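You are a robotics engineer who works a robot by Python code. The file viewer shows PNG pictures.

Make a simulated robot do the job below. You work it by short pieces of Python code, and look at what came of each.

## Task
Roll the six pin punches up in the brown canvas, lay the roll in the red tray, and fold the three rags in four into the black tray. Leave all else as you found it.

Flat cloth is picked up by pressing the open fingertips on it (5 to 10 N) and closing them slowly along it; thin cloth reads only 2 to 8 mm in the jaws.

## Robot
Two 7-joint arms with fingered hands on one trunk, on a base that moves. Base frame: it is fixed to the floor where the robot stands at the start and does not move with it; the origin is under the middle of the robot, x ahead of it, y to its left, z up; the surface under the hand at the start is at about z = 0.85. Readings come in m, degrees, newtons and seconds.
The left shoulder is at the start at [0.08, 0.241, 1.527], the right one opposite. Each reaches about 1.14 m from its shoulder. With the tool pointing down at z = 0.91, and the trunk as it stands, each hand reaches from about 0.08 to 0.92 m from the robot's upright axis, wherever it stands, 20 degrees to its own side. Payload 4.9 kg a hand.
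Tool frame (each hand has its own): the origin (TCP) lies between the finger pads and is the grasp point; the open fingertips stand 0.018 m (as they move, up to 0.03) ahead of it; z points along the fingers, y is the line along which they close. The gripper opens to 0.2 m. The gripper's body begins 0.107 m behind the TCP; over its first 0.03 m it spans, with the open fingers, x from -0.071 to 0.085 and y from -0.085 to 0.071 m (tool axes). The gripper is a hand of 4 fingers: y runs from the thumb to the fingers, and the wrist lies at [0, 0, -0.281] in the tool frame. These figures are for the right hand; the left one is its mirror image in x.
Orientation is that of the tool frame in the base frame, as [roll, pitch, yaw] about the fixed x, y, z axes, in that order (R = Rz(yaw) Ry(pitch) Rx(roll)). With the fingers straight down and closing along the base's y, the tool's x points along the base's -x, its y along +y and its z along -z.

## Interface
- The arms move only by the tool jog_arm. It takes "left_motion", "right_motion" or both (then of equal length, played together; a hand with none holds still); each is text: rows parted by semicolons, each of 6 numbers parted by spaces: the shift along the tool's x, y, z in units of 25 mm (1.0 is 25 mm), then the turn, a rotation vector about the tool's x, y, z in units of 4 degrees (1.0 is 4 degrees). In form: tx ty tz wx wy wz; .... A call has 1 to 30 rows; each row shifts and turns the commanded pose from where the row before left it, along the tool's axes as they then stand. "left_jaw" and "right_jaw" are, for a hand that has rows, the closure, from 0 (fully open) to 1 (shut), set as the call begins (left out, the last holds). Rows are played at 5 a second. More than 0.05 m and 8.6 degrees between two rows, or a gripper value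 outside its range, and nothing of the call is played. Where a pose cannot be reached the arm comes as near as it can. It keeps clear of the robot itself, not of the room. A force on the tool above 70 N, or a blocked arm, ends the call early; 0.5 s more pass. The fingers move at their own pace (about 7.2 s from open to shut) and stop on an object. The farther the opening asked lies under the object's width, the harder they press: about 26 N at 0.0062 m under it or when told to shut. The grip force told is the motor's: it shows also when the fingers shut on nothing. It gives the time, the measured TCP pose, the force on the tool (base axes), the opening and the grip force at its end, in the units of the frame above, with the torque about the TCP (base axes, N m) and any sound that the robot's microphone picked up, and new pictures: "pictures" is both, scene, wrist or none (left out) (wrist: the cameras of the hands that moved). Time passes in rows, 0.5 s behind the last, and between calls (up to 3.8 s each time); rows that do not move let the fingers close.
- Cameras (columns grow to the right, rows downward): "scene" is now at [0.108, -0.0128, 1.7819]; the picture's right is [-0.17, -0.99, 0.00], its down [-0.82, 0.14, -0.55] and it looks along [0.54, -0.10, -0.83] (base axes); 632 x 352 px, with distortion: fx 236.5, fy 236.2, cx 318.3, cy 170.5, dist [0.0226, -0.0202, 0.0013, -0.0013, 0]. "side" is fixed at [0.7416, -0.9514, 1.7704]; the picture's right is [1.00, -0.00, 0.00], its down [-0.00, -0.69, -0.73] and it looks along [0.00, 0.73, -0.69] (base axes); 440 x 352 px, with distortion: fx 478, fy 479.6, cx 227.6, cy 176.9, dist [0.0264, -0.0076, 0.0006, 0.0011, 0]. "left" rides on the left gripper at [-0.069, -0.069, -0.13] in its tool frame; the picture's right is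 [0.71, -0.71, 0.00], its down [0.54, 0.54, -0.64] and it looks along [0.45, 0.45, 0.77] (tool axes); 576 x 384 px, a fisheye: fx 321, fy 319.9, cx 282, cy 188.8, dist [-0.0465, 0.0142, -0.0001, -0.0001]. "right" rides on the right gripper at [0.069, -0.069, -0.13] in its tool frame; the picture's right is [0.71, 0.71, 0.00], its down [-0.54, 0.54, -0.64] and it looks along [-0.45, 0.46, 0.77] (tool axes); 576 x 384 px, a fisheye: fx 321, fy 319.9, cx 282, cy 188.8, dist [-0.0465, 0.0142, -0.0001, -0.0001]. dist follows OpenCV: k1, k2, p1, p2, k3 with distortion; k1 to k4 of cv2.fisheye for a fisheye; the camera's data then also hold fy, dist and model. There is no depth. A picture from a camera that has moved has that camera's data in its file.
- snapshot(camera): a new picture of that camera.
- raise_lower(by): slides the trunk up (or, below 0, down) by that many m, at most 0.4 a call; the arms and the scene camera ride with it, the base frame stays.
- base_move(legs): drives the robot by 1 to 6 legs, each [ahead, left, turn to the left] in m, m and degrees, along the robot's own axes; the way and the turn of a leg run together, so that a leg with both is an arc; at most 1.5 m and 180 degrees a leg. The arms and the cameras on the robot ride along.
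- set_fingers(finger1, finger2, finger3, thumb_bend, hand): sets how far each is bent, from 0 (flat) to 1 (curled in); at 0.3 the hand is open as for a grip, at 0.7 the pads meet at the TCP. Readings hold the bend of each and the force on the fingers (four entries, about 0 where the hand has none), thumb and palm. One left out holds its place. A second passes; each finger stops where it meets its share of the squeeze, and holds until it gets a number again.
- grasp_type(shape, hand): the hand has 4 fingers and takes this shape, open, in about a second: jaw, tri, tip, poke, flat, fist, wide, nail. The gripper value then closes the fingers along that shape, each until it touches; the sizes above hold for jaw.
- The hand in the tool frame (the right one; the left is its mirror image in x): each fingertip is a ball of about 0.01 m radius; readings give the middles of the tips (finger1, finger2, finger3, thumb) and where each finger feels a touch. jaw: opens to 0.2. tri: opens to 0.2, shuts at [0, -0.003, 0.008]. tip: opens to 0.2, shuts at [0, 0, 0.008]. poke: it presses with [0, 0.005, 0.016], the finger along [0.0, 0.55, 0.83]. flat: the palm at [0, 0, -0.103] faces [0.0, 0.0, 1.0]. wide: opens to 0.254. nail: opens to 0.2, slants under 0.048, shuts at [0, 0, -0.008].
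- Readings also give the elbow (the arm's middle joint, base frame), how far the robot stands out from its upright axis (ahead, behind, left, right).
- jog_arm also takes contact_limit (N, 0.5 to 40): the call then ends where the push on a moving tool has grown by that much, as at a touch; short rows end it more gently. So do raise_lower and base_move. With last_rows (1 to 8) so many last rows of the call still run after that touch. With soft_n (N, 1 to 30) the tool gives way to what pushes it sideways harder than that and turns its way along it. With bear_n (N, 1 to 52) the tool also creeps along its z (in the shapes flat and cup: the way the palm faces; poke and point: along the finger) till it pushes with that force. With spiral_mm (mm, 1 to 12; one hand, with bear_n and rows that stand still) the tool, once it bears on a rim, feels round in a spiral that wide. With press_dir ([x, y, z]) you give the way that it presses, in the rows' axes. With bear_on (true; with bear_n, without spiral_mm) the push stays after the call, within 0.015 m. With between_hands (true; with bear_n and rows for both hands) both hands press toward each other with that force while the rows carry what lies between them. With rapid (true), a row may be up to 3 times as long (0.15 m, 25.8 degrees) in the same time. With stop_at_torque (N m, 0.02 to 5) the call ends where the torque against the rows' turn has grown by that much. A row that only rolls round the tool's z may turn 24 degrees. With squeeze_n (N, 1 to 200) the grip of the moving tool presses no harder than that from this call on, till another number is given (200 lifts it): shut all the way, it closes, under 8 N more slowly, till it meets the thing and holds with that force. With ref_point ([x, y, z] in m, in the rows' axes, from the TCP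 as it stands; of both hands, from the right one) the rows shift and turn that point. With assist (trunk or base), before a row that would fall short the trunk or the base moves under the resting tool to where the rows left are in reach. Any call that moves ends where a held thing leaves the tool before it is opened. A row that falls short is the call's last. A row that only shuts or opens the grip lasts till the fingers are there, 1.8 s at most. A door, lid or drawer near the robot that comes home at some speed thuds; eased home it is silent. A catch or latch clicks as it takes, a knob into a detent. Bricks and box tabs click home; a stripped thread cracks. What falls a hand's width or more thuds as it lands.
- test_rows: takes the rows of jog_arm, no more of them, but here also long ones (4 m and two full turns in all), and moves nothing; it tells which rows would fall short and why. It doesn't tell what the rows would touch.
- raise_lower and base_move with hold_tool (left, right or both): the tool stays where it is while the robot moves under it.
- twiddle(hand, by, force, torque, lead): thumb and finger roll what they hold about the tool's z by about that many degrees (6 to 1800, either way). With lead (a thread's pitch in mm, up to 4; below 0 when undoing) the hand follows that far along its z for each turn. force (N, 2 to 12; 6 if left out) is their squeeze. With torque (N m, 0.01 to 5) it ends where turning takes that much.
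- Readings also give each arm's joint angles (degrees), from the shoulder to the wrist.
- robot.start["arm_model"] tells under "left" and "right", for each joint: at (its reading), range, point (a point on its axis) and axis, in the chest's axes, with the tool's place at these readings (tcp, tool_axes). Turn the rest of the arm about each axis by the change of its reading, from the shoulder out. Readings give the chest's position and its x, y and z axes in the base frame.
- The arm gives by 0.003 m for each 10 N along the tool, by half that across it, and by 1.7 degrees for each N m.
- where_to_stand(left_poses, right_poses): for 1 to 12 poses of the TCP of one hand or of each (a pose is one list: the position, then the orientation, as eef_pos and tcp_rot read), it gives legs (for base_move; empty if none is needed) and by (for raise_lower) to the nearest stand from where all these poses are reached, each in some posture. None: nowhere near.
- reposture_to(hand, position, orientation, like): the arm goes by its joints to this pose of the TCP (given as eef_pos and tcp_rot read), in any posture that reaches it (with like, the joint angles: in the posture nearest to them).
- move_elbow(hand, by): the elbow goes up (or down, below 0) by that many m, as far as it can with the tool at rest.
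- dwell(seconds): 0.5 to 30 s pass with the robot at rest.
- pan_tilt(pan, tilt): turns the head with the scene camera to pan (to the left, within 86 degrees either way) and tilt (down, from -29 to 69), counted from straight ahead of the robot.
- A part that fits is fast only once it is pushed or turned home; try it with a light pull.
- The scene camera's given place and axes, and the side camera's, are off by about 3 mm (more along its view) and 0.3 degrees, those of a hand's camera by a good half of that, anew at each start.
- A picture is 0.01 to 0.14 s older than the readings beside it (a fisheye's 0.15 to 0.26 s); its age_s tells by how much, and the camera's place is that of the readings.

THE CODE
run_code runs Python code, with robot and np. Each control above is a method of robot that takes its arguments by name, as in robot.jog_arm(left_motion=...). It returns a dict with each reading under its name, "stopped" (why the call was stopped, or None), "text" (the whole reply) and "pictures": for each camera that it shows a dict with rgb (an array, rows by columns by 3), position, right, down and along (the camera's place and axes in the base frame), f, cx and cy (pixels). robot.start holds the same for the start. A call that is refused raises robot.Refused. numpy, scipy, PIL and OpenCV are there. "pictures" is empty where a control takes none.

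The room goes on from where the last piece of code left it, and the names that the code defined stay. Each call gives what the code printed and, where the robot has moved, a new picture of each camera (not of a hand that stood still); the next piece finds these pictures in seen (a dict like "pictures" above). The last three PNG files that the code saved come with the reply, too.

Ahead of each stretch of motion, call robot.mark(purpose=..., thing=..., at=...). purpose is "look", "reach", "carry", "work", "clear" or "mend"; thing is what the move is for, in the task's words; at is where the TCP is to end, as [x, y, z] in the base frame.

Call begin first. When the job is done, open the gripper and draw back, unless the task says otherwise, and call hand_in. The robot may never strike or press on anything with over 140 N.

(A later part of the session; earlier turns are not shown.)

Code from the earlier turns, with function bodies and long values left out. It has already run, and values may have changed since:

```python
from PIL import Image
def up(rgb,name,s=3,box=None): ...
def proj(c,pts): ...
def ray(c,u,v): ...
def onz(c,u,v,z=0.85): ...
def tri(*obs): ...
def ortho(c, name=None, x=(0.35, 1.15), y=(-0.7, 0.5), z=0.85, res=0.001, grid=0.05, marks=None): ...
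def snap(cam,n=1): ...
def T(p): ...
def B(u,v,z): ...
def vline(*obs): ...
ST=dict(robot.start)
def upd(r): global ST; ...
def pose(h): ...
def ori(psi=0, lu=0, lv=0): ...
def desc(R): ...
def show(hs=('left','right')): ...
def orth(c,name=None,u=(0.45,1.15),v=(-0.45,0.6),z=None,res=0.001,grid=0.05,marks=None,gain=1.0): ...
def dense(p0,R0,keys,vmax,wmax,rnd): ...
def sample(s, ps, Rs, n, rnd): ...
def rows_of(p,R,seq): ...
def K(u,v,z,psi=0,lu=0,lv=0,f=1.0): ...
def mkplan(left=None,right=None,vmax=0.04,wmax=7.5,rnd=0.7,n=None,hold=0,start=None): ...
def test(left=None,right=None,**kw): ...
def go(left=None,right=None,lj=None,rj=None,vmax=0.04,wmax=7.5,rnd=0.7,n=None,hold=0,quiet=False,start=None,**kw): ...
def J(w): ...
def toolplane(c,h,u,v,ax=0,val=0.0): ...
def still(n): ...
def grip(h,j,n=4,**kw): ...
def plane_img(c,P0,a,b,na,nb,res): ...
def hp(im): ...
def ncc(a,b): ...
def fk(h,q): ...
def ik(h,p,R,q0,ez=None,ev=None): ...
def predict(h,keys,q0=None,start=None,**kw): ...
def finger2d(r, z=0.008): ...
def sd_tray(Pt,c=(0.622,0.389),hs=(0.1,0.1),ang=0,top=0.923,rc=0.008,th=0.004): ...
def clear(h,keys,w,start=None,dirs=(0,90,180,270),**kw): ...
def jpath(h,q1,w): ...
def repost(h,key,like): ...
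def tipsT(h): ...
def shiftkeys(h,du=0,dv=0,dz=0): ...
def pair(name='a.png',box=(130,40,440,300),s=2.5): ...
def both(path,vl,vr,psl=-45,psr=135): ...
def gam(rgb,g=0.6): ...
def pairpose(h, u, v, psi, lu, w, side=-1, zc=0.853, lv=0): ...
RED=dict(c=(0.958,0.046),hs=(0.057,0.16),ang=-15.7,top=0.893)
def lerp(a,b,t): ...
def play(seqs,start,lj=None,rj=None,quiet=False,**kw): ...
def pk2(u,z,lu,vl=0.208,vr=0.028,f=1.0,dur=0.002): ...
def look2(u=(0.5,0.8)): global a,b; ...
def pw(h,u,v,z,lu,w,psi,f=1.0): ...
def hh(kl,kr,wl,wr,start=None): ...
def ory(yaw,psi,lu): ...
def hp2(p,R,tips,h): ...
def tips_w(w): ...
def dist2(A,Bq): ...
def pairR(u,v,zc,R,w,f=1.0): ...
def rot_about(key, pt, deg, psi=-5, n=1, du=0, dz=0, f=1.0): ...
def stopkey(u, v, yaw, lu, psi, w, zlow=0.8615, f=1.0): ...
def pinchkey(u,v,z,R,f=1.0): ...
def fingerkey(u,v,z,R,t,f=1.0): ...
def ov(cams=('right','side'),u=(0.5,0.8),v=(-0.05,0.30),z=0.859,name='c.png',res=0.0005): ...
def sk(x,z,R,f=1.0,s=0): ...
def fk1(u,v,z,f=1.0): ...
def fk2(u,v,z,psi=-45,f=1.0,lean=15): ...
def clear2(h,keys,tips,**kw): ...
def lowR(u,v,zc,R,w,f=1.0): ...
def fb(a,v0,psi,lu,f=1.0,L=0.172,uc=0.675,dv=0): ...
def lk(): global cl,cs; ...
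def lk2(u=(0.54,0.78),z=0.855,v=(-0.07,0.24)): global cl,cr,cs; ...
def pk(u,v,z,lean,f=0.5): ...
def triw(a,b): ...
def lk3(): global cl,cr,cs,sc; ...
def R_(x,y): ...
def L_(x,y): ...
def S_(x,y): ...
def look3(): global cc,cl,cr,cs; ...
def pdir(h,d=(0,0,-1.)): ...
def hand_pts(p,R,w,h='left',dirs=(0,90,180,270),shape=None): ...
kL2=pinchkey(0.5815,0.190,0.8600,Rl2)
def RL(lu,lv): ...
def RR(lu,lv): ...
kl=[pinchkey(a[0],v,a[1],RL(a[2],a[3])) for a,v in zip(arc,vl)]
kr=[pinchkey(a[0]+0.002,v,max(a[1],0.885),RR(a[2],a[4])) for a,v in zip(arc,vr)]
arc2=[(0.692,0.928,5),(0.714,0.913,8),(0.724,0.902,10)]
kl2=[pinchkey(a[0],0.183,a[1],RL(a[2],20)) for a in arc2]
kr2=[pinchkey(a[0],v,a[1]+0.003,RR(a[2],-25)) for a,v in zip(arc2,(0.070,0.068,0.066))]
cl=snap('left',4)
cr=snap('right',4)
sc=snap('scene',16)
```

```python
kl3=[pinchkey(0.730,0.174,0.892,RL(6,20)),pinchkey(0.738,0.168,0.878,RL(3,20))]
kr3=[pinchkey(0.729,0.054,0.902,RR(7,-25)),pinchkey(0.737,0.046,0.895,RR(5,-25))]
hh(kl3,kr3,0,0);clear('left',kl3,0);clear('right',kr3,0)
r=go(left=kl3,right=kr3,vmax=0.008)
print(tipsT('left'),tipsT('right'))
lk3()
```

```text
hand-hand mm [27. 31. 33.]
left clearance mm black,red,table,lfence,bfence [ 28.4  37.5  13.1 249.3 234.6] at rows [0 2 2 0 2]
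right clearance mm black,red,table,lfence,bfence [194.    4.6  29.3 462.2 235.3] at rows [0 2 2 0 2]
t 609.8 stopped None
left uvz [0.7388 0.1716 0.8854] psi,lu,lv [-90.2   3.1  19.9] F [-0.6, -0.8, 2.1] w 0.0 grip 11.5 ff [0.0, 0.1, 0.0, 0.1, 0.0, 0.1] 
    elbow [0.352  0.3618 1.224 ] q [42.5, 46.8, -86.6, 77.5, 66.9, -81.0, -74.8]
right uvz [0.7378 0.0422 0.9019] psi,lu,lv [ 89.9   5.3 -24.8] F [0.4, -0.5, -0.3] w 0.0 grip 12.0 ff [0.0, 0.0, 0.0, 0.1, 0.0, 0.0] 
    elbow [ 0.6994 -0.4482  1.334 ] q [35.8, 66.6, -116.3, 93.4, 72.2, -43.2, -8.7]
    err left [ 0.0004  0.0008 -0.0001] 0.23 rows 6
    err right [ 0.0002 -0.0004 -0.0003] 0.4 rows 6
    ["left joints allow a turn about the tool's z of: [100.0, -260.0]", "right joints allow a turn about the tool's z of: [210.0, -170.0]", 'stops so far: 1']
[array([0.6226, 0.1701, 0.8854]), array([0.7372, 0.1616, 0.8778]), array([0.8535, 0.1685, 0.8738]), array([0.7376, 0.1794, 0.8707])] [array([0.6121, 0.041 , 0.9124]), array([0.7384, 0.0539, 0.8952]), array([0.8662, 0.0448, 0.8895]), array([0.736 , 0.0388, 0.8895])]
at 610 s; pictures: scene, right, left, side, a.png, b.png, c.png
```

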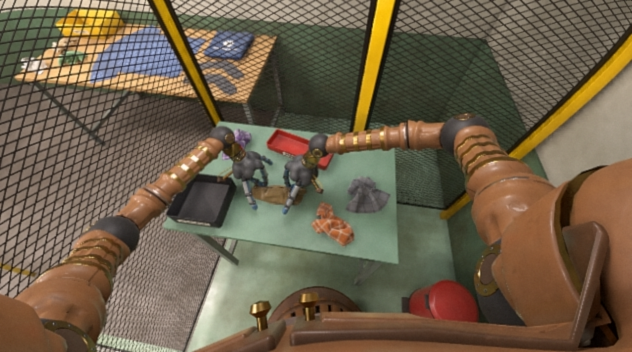

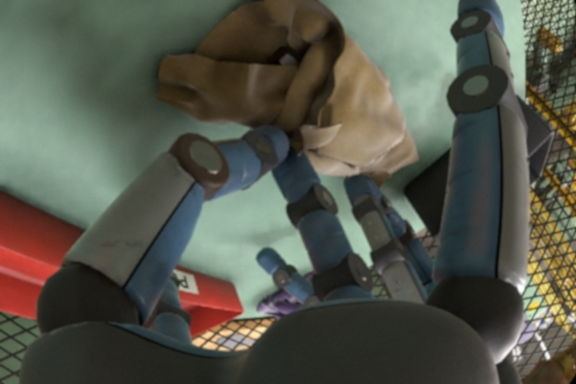

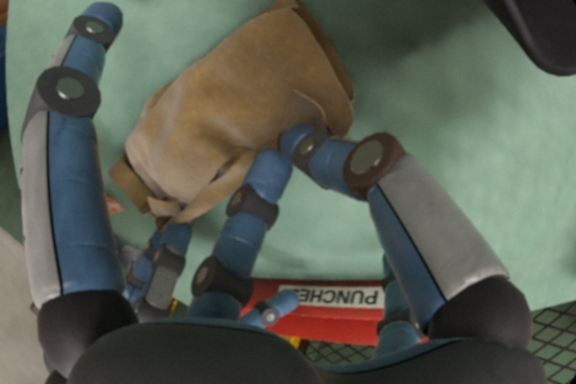

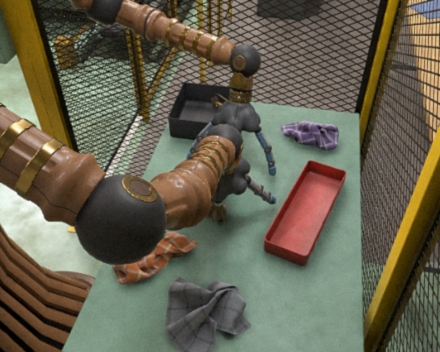

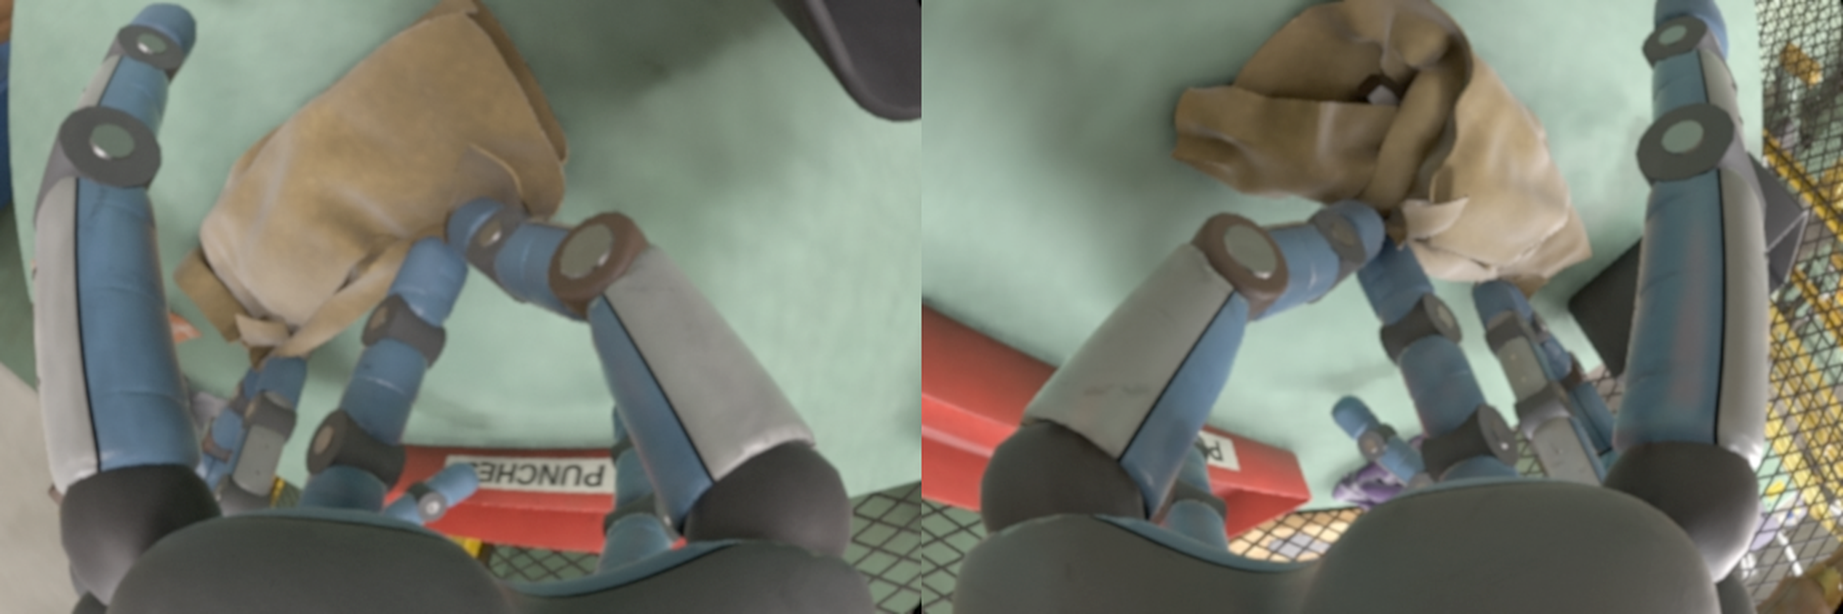

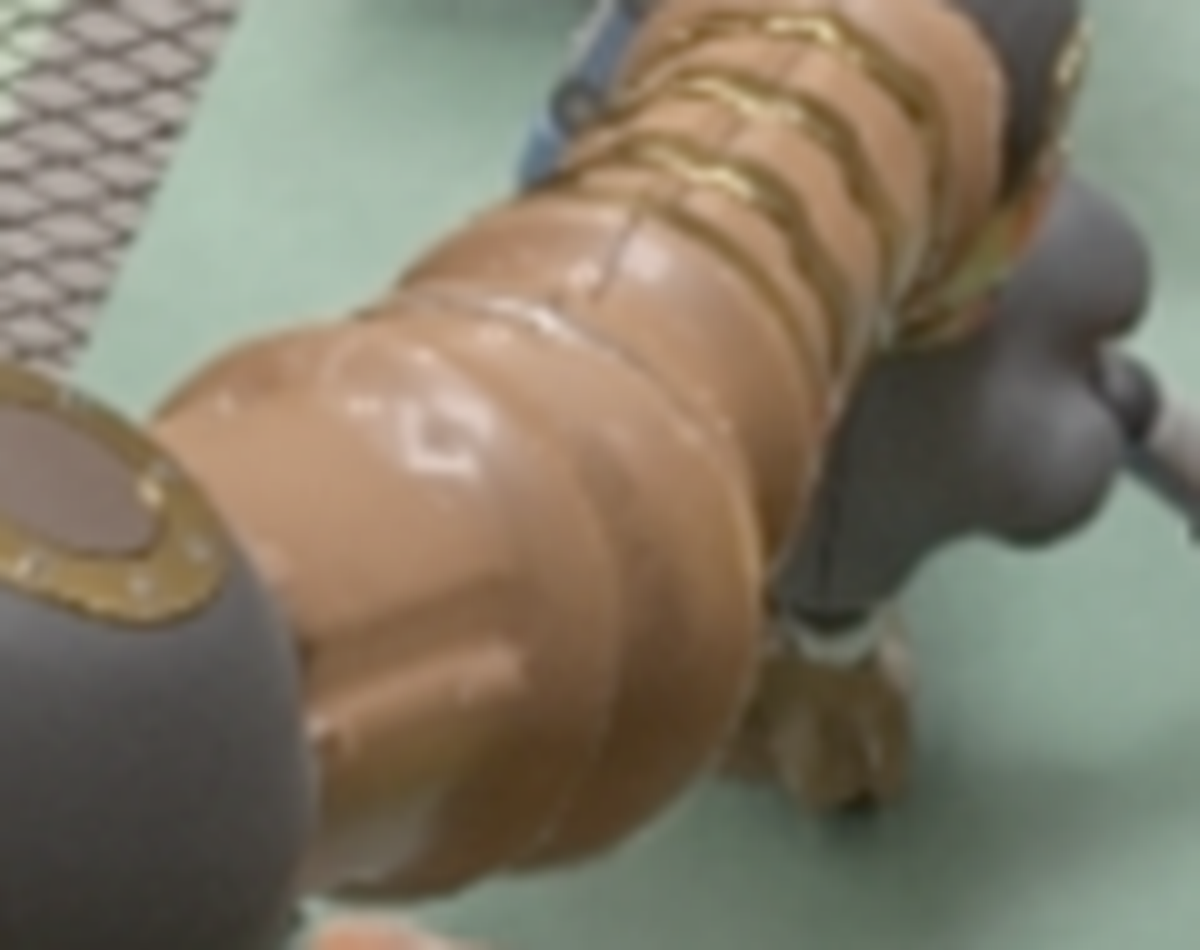

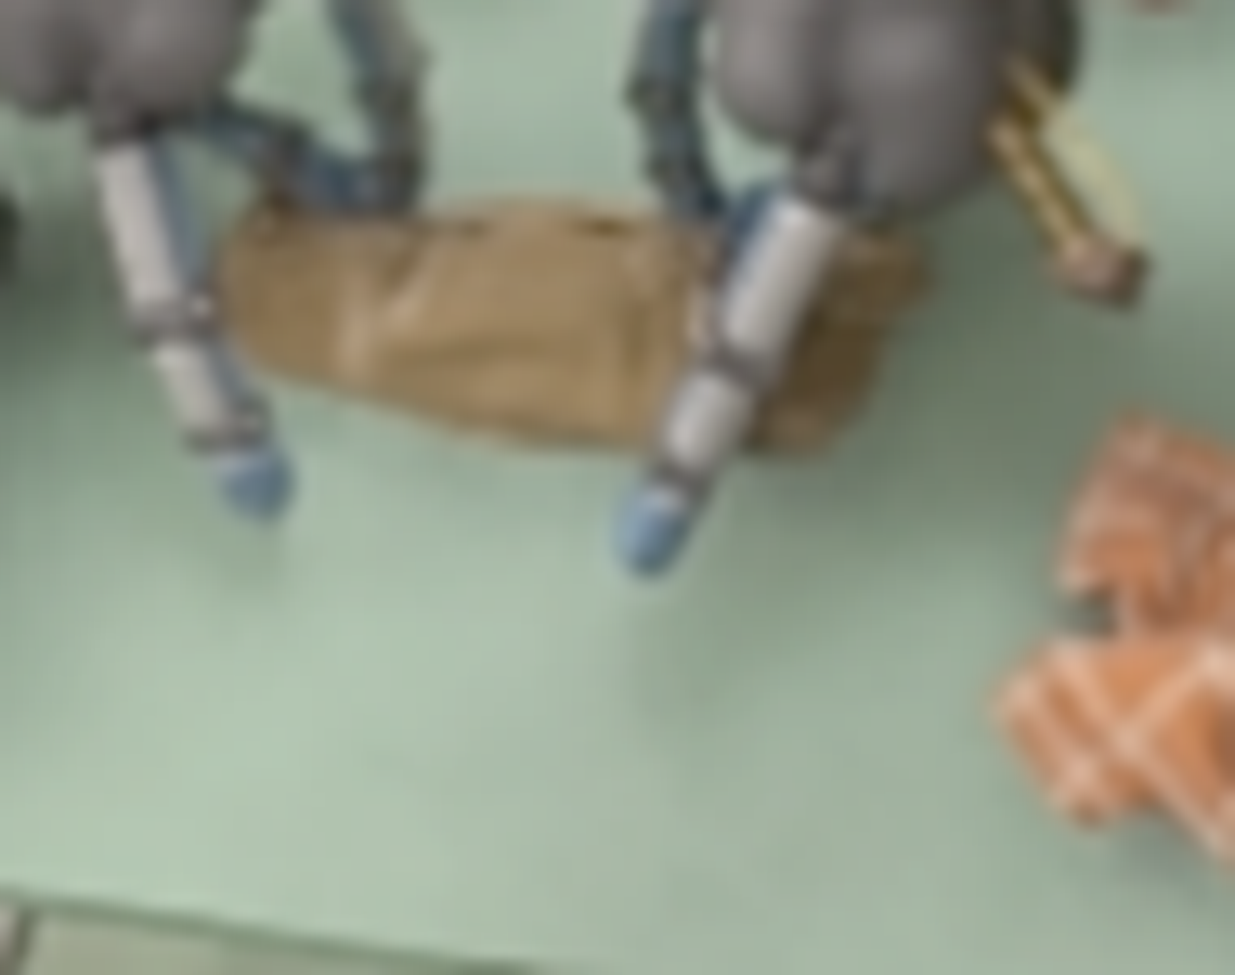

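```python
robot.mark(purpose='clear',thing='brown canvas',at=[float(x) for x in B(0.73,0.03,0.96)])
kl4=[pinchkey(0.739,0.168,0.880,RL(2,18),0.08),pinchkey(0.742,0.175,0.91,RL(0,15)),pinchkey(0.73,0.20,0.97,RL(0,10))]
kr4=[pinchkey(0.737,0.046,0.896,RR(2,-22),0.08),pinchkey(0.737,0.04,0.925,RR(0,-18)),pinchkey(0.72,0.02,0.97,RR(0,-10))]
hh(kl4,kr4,0.035,0.035);clear('left',kl4,0.035);clear('right',kr4,0.035);predict('left',kl4)
r=go(left=kl4,right=kr4,lj=J(0.035),rj=J(0.035),vmax=0.015,wmax=6)
lk3()
```

```text
hand-hand mm [14. 14. 13. 12. 11. 10.  9. 15. 24. 35. 41.]
left clearance mm black,red,table,lfence,bfence [ 30.8  36.9   7.3 250.2 233.5] at rows [0 2 0 7 4]
right clearance mm black,red,table,lfence,bfence [192.9   3.9  21.8 464.3 235.1] at rows [6 0 0 7 0]
left pred elbow v range 0.3606 0.4019 end [0.3438 0.4019 1.2573] q [ 47.  52. -88.  92.  62. -89. -64.] maxerr 0.0
t 613.6 stopped None
left uvz [0.7307 0.2013 0.9776] psi,lu,lv [-89.8  -0.1  10.3] F [1.0, -1.1, 0.7] w 0.0353 grip 0.0 ff [0.0, 0.0, 0.1, 0.1, 0.0, 0.0] 
    elbow [0.3394 0.4032 1.256 ] q [47.5, 52.2, -88.2, 93.7, 61.2, -88.8, -63.3]
right uvz [0.7194 0.0191 0.9776] psi,lu,lv [ 89.7   0.  -10.2] F [0.8, 2.3, 0.2] w 0.0343 grip 0.0 ff [0.0, 0.0, 0.0, 0.1, 0.0, 0.0] 
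    elbow [ 0.7309 -0.4201  1.404 ] q [31.0, 76.0, -114.2, 104.7, 67.3, -61.0, 9.4]
    err left [ 0.0007 -0.0001 -0.0003] 0.37 rows 17
    err right [-0.0006  0.0005 -0.0003] 0.37 rows 17
    ["left joints allow a turn about the tool's z of: [110.0, -260.0]", "right joints allow a turn about the tool's z of: [200.0, -190.0]", 'stops so far: 1']
at 614 s; pictures: scene, right, left, side, a.png, b.png, c.png
```

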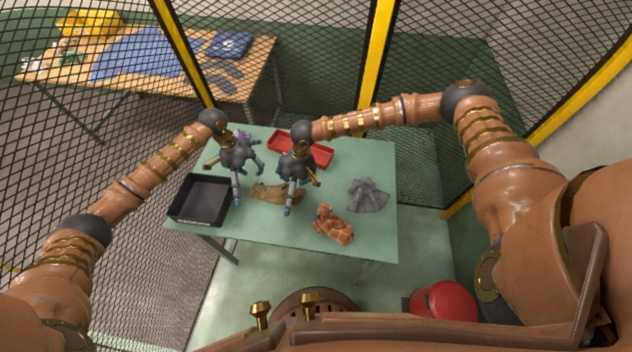

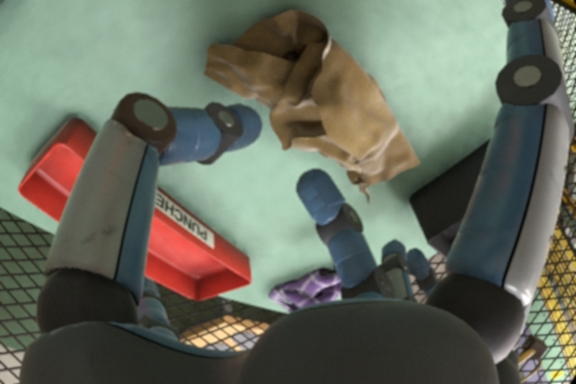

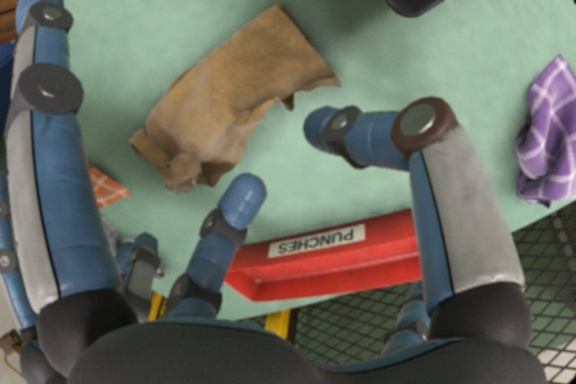

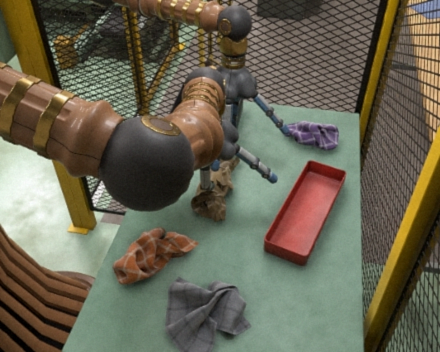

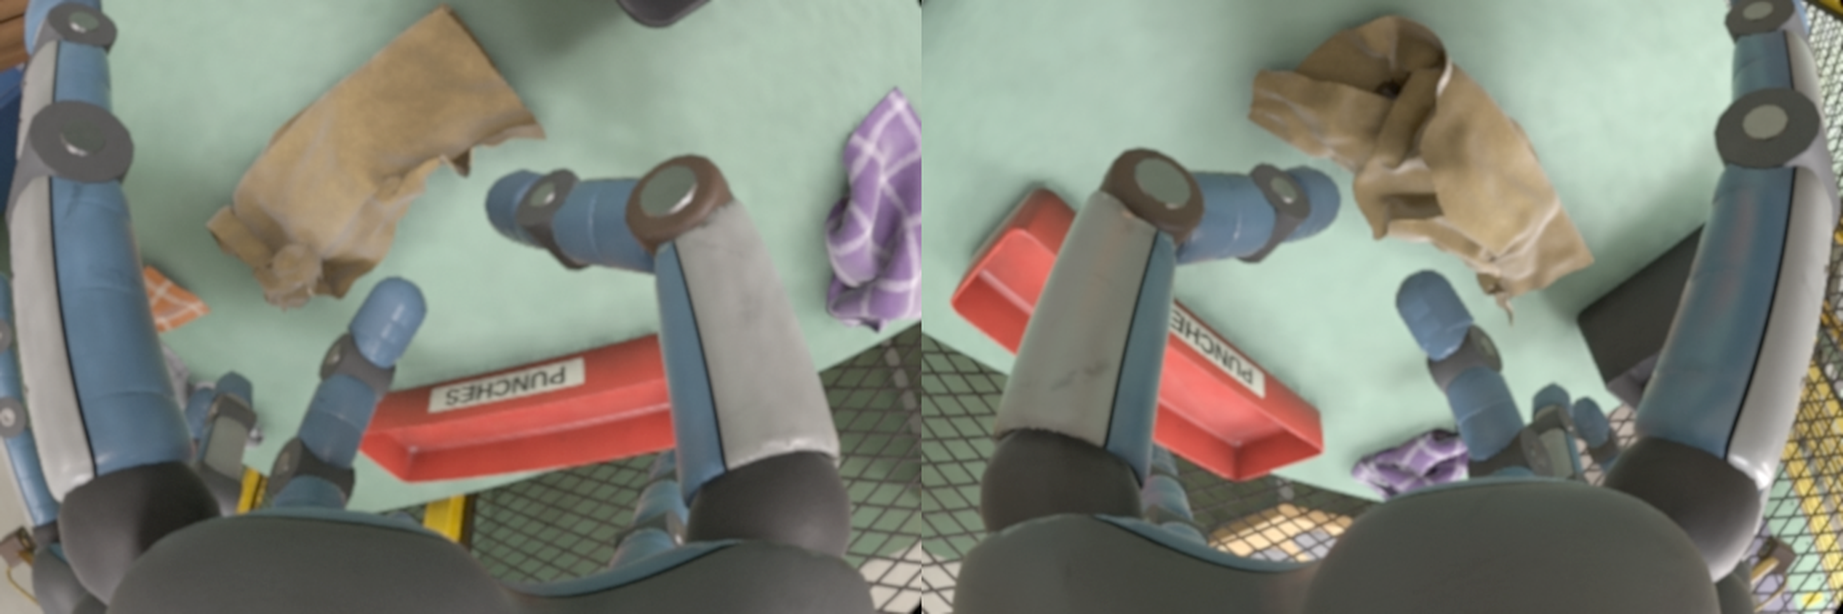

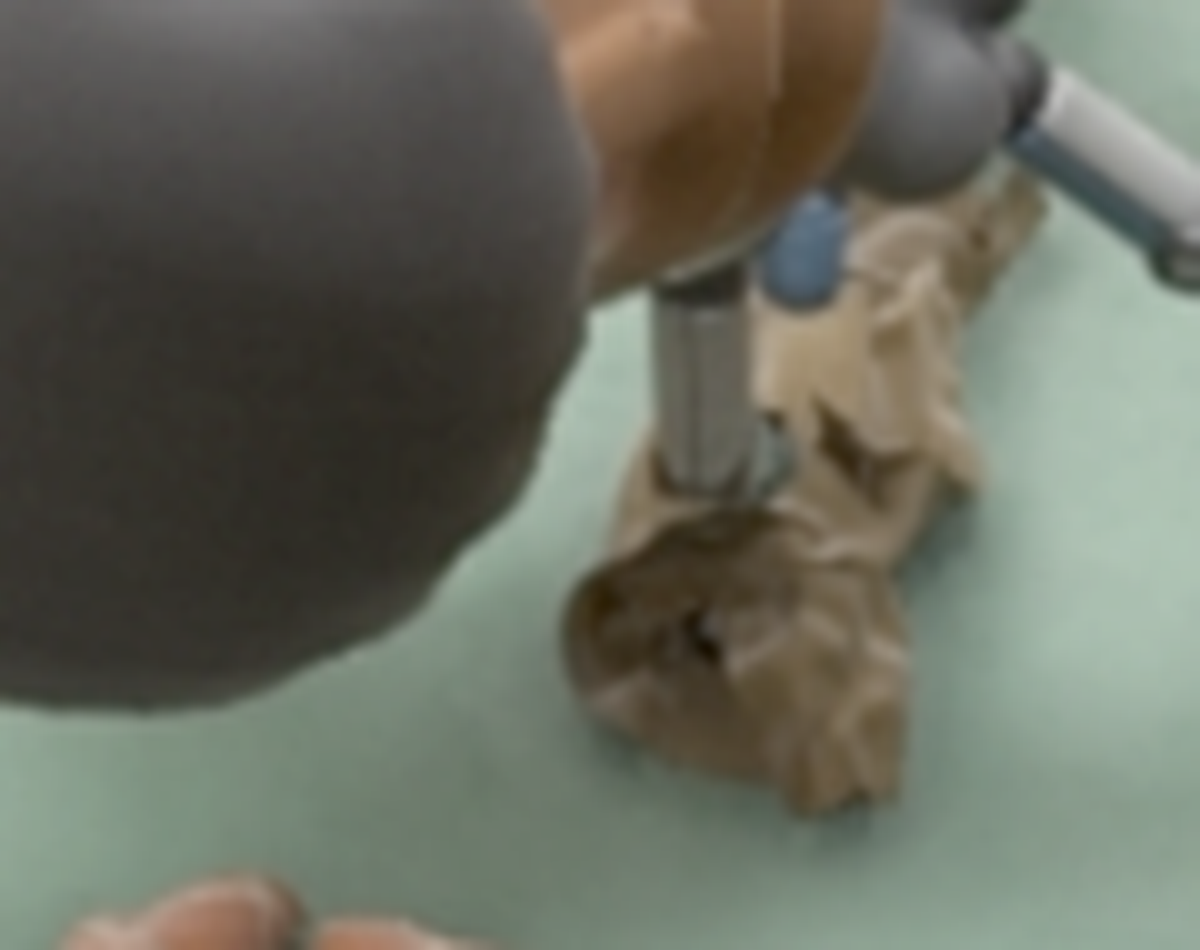

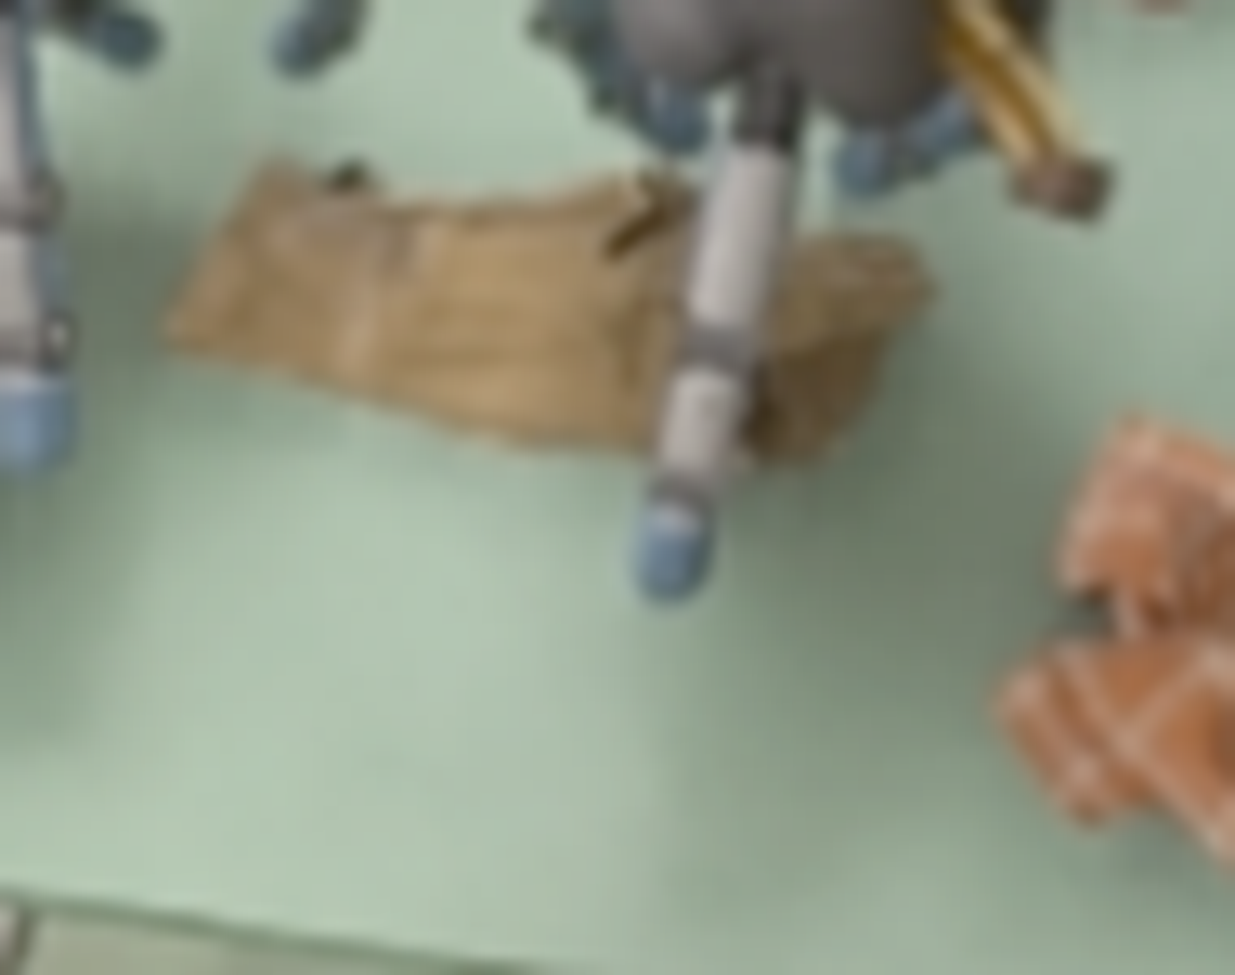

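```python
Image.fromarray(np.hstack([orth(c,None,u=(0.62,0.80),v=(-0.04,0.28),z=0.862,res=0.0005,gain=1.4,grid=0.02) for c in (cl,cr,sc)])).save('c.png')
up(gam(cr['rgb'],0.6),'a.png',5,(195,0,430,215))
up(gam(cl['rgb'],0.6),'b.png',5,(120,0,355,205))
print(T(np.array(cr['position'])),T(np.array(cl['position'])))
```

```text
[ 0.6507 -0.0702  1.093 ] [0.6608 0.2921 1.0928]
at 614 s; pictures: c.png, a.png, b.png
```

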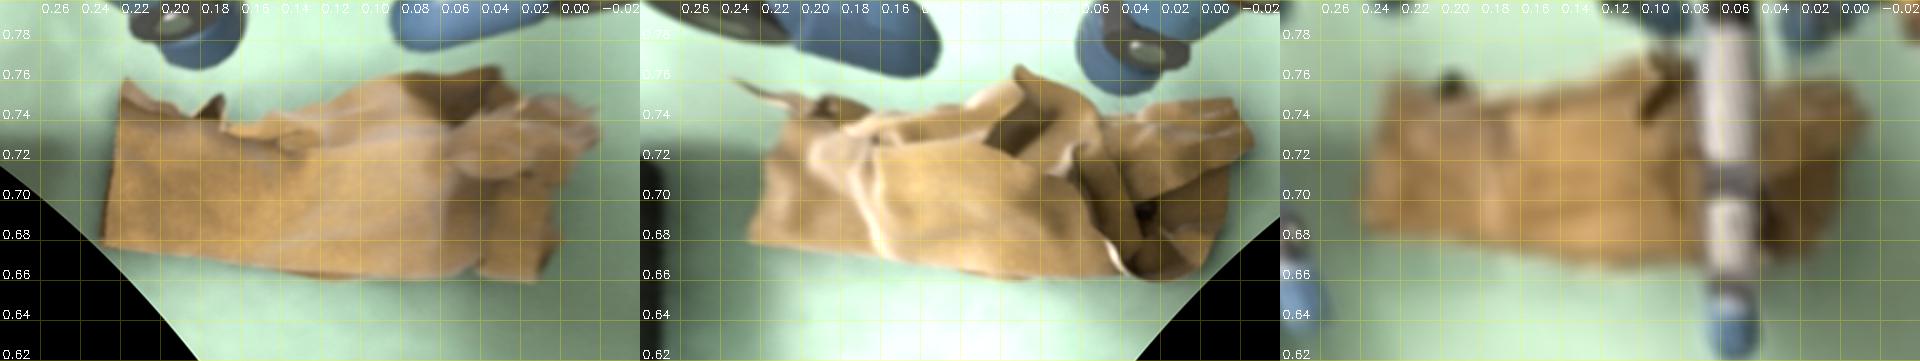

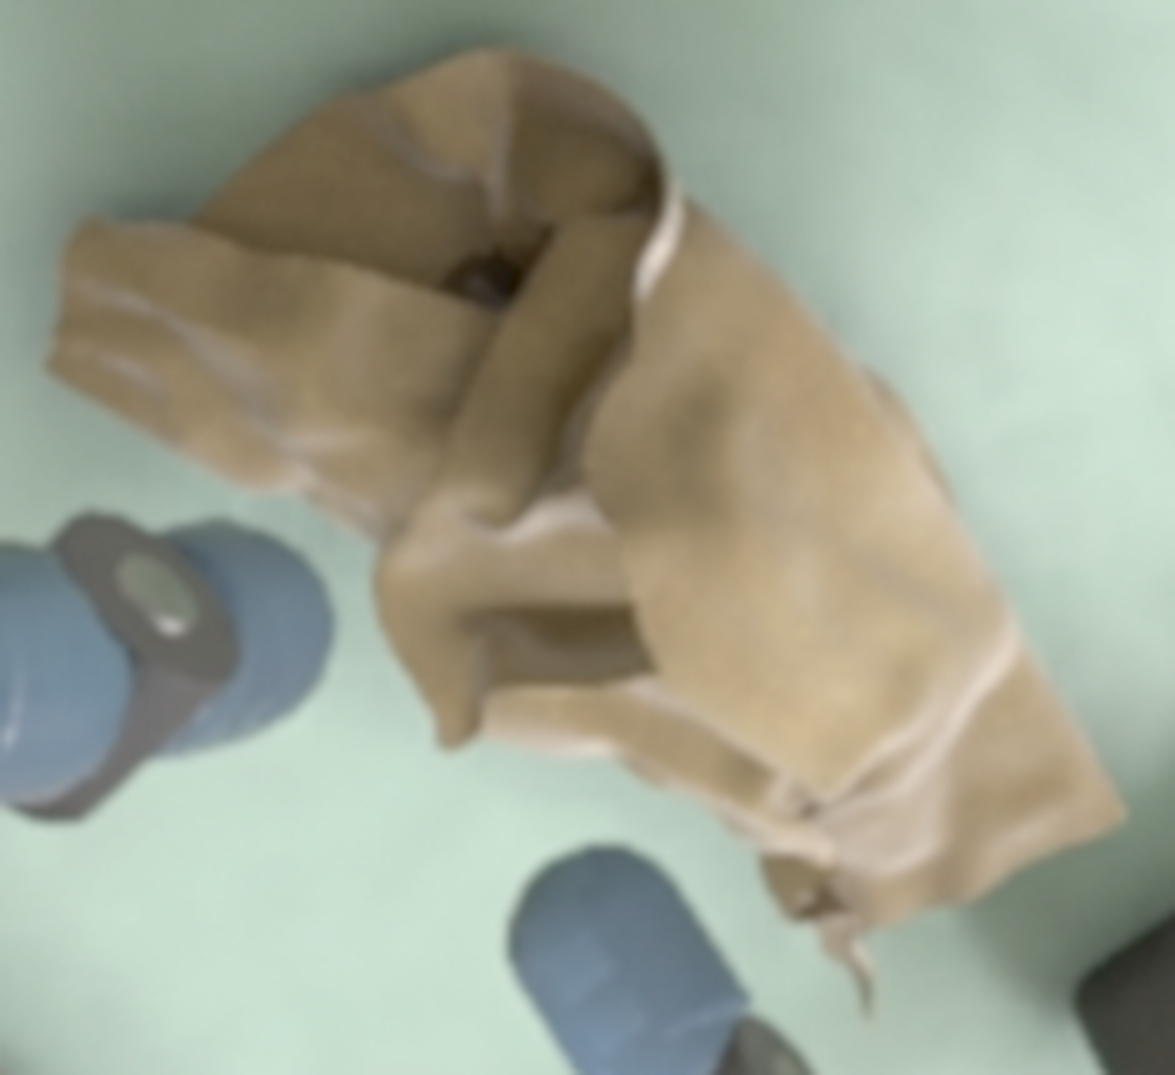

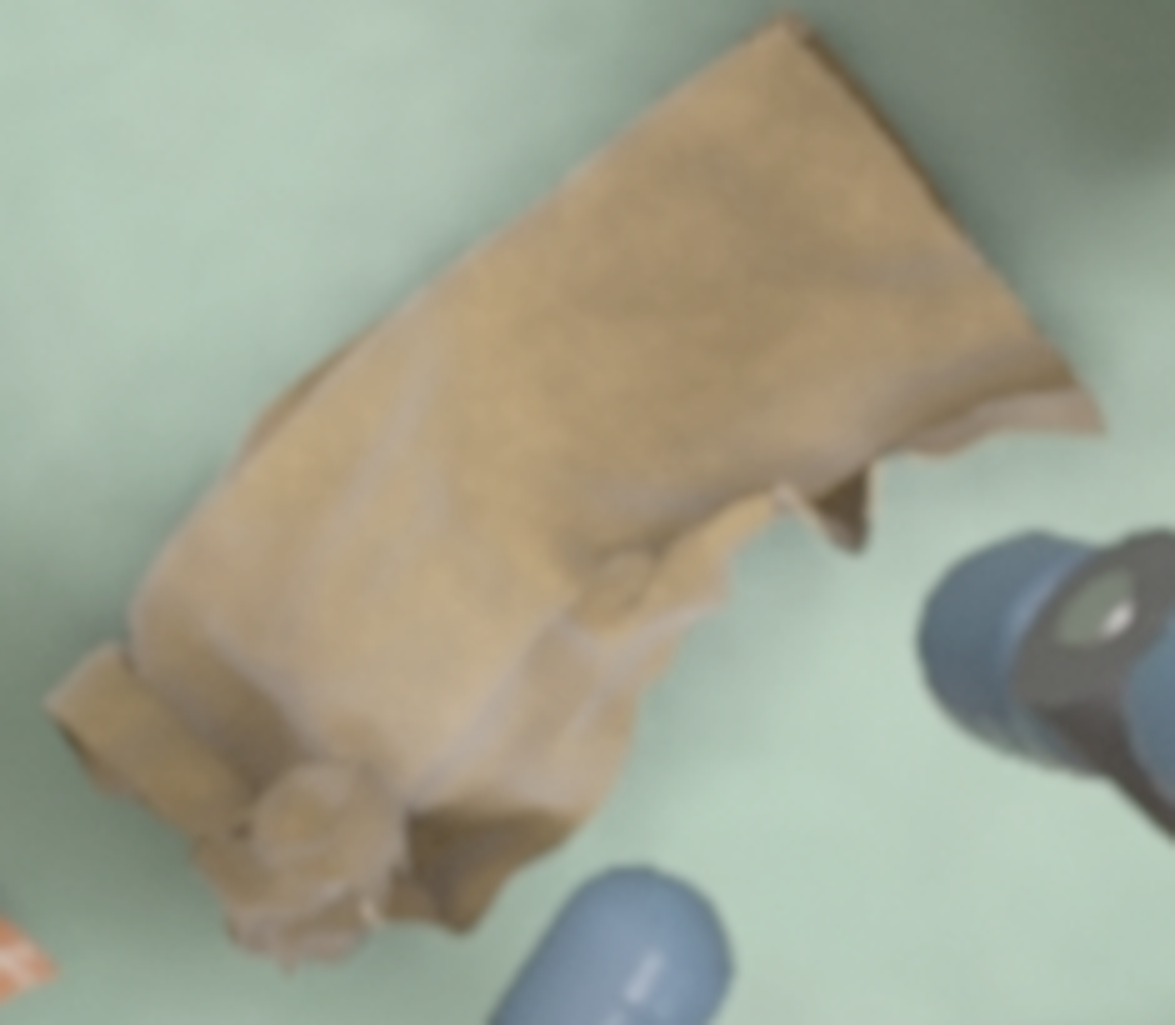

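```python
for w in (0.05,0.06,0.07,0.08,0.09):
    o=[]
    for zt in (0.866,0.872,0.878,0.884,0.89):
        p,R,_=pinchkey(0.958,0.046,zt,ori(135-15.7))
        Pt,rad=hand_pts(p,R,w,'right',shape='jaw');o.append((sd_tray(Pt,**RED)-rad).min()*1000)
    print(w,'d',round((w/2+.01)/2**.5,4),np.round(o,1))
kl=[K(0.80,0.30,1.03,-90)]
kr=[K(0.70,0.085,0.985,132)]
hh(kl,kr,0.035,0.035);predict('left',kl);qr=predict('right',kr)
st={'right':kr[-1][:2]}
k2=[K(0.703,0.105,0.87,132)];k3=[K(0.703,0.105,0.94,132),K(0.955,0.03,0.94,119.3),K(0.955,0.03,0.885,119.3)]
qr=predict('right',k2+k3,q0=qr,start=st)
r=test(right=kr+k2+k3)
```

```text
0.05 d 0.0247 [-3.  -1.5 -0.   1.8  5.6]
0.06 d 0.0283 [-5.8 -4.8 -3.6 -1.3  3.2]
0.07 d 0.0318 [-8.1 -7.7 -7.  -3.5  1.8]
0.08 d 0.0354 [-11.  -10.4  -9.8  -4.4   0.1]
0.09 d 0.0389 [-12.  -12.   -9.8  -6.   -2.1]
hand-hand mm [43. 52. 68. 86. 75. 65. 59. 57.]
left pred elbow v range 0.4042 0.4135 end [0.4011 0.4135 1.3244] q [ 40.  62. -84.  80.  62. -91. -69.] maxerr 0.0
right pred elbow v range -0.4103 -0.2908 end [ 0.738  -0.2908  1.4375] q [  14.   80. -114.   93.   78.  -67.  -30.] maxerr 0.0
right pred elbow v range -0.2907 -0.2357 end [ 0.6988 -0.2357  1.3552] q [   6.   69. -108.   37.   90.  -63.  -67.] maxerr 0.0
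21 rows: every row is in reach
right fingertips at the last pose, as now bent (base frame): [[0.808, -0.189, 0.899], [0.937, -0.115, 0.878], [1.083, -0.092, 0.9], [0.955, -0.166, 0.878]]
at 614 s; pictures: scene, side
```

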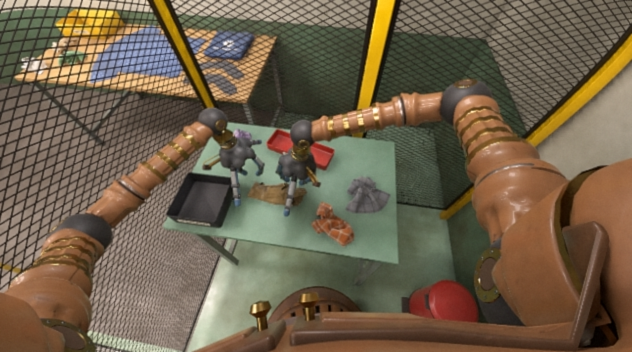

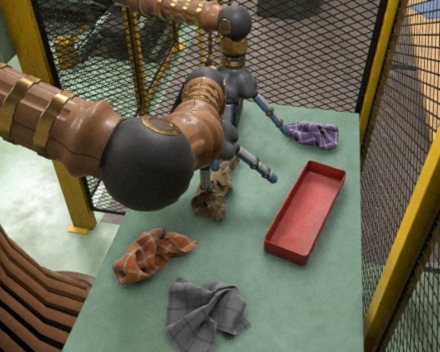

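```python
robot.mark(purpose='reach',thing='canvas roll',at=[float(x) for x in B(0.70,0.10,0.869)])
kl=[K(0.80,0.32,1.04,-90)]
kr=[K(0.70,0.09,0.975,132)]
hh(kl,kr,0.035,0.035)
st={'left':kl[-1][:2],'right':kr[-1][:2]}
A=hand_pts(*kl[-1][:2],0.035,'left');Bq=hand_pts(*kr[-1][:2],0.2,'right',shape='jaw')
print((np.linalg.norm(A[0][:,None]-Bq[0][None],axis=2)-A[1][:,None]-Bq[1][None]).min())
r=go(left=kl,right=kr)
r=upd(robot.grasp_type(shape='jaw',hand='right'))
r=go(right=[K(0.70,0.10,0.915,132)],rj=J(0.122),n=14)
print(tipsT('right'))
lk2(u=(0.60,0.80),v=(-0.04,0.28),z=0.86)
```

```text
hand-hand mm [44. 55. 73. 93. 87. 83. 79. 80.]
0.08587219491163652
t 615.7 stopped None
left uvz [0.7995 0.3199 1.04  ] psi,lu,lv [-89.9   0.3  -0.1] F [-1.6, -1.0, -0.5] w 0.0353 grip 0.1 ff [0.0, 0.1, 0.0, 0.0, 0.1, 0.1] 
    elbow [0.3939 0.4222 1.332 ] q [41.5, 63.3, -83.7, 81.5, 62.4, -91.8, -69.9]
right uvz [0.7    0.0906 0.975 ] psi,lu,lv [ 1.323e+02 -1.000e-01  4.000e-01] F [-0.9, 1.8, -1.0] w 0.0343 grip 0.1 ff [0.0, 0.0, 0.1, 0.0, 0.0, 0.1] 
    elbow [ 0.7366 -0.2839  1.437 ] q [12.8, 80.5, -115.3, 92.8, 77.9, -65.9, -29.4]
    err left [-0.0005 -0.0001  0.    ] 0.33 rows 8
    err right [-0.      0.0006  0.    ] 0.47 rows 8
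    ["left joints allow a turn about the tool's z of: [100.0, -300.0]", "right joints allow a turn about the tool's z of: [240.0, -140.0]", 'stops so far: 1']
t 620.6 stopped None
right uvz [0.7    0.0997 0.9145] psi,lu,lv [ 1.322e+02 -4.000e-01 -1.000e-01] F [1.3, 1.9, 0.9] w 0.1214 grip 0.0 ff [0.0, 0.0, 0.0, 0.1, 0.0, 0.1] 
    elbow [ 0.7232 -0.266   1.399 ] q [10.2, 75.4, -117.5, 86.3, 74.7, -62.4, -30.6]
    err right [-0.     -0.0003 -0.0005] 0.49 rows 14
    ["right joints allow a turn about the tool's z of: [240.0, -140.0]", 'stops so far: 1']
[array([0.648 , 0.0529, 0.906 ]), array([0.6527, 0.1519, 0.9057]), array([0.7521, 0.1458, 0.9067]), array([0.7478, 0.0469, 0.9064])]
at 621 s; pictures: scene, right, left, side, a.png, c.png
```

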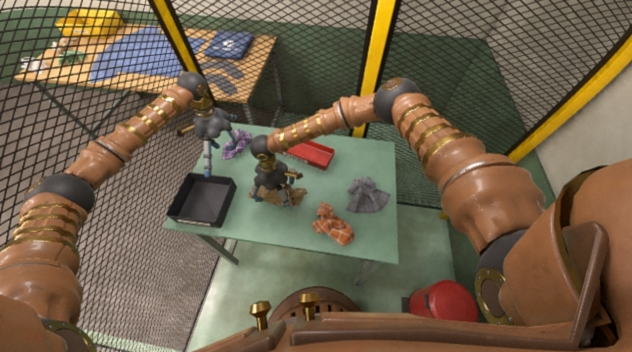

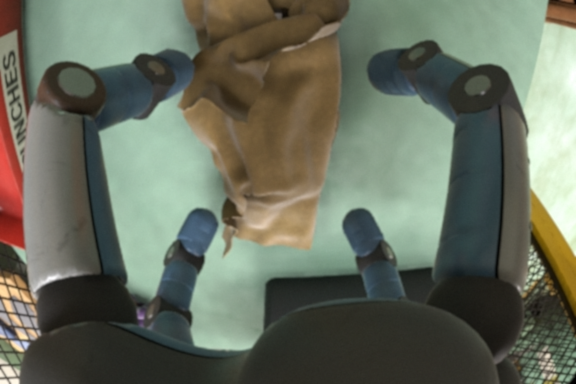

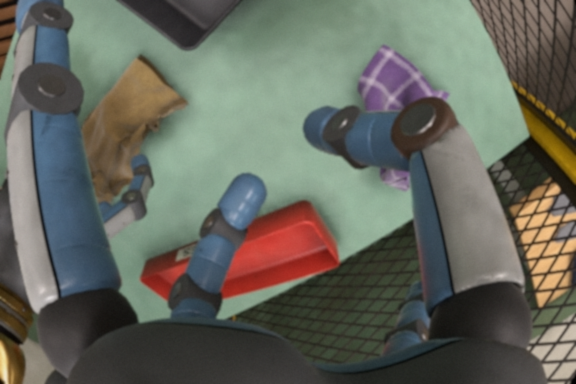

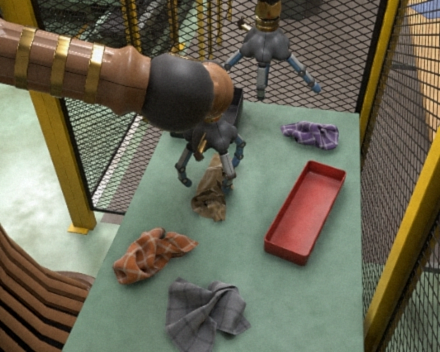

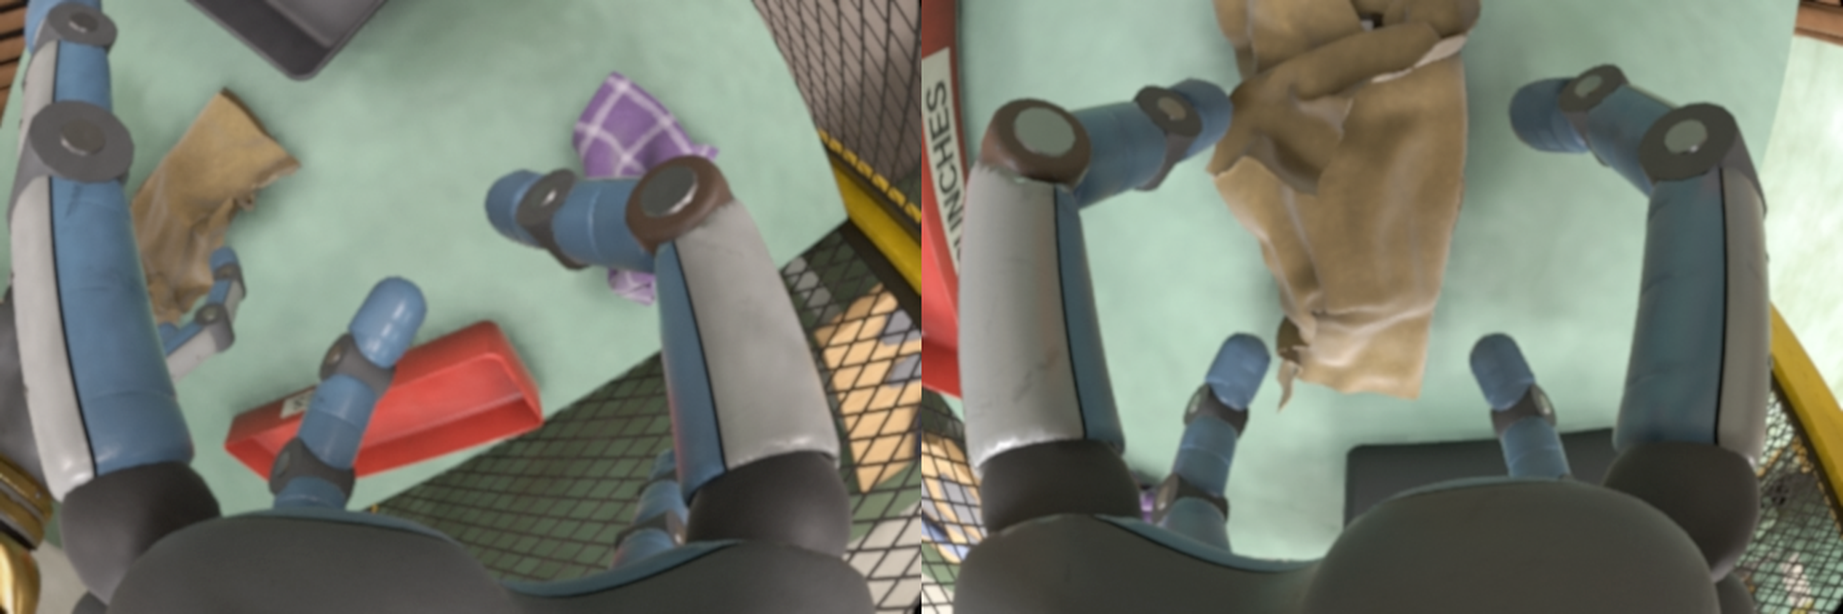

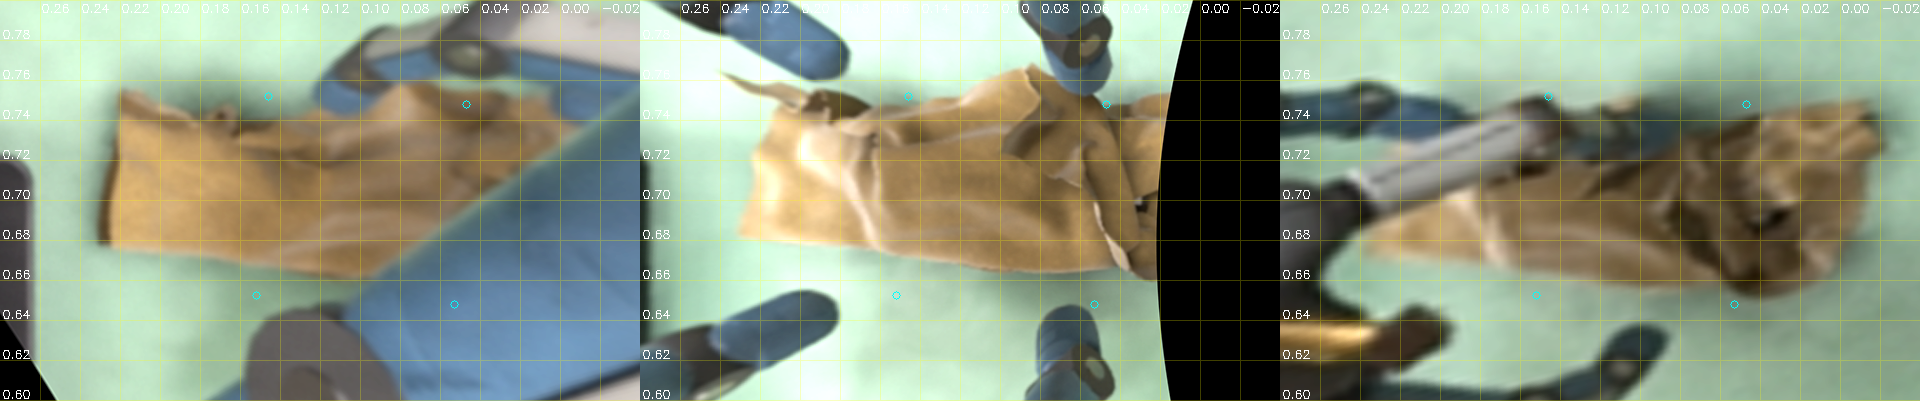

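```python
kg=K(0.703,0.099,0.8695,132)
r=go(right=[K(0.703,0.099,0.885,132),(kg[0],kg[1],0.4)],vmax=0.02)
r=grip('right',J(0.082),8)
print(tipsT('right'),ST.get('right_touch'))
lk3()
```

```text
t 622.2 stopped None
right uvz [0.7026 0.0993 0.87  ] psi,lu,lv [ 1.318e+02  1.000e-01 -0.000e+00] F [1.1, 2.2, 0.2] w 0.1214 grip 0.0 ff [0.1, 0.0, 0.6, 0.0, 0.0, 0.0] 
    elbow [ 0.7114 -0.2569  1.371 ] q [8.7, 71.9, -118.8, 80.4, 74.4, -59.7, -33.1]
    err right [-0.0004  0.0003  0.0005] 0.25 rows 6
    ["right joints allow a turn about the tool's z of: [240.0, -140.0]", 'stops so far: 1']
t 624.6 stopped None
right uvz [0.7048 0.1006 0.88  ] psi,lu,lv [131.8   0.2  -0.4] F [2.8, 0.6, 26.7] w 0.0624 grip 1.0 ff [2.0, 0.1, 9.7, 0.1, 0.0, 0.0] 
    elbow [ 0.7139 -0.2595  1.376 ] q [9.1, 72.5, -118.3, 81.0, 74.8, -59.9, -33.3]
   tips [[0.0342, 0.0001, 0.0057], [0.0007, 0.0352, 0.0049], [-0.0344, -0.0001, 0.0054], [-0.0003, -0.0394, 0.0082]]
[array([0.6792, 0.078 , 0.8742]), array([0.6808, 0.1264, 0.8753]), array([0.7305, 0.1235, 0.8747]), array([0.7312, 0.0715, 0.8715])] [[0.0306, 0.0049, 0.0162], None, [-0.0329, 0.0048, 0.0158], None]
at 625 s; pictures: scene, right, side, a.png, b.png, c.png
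```

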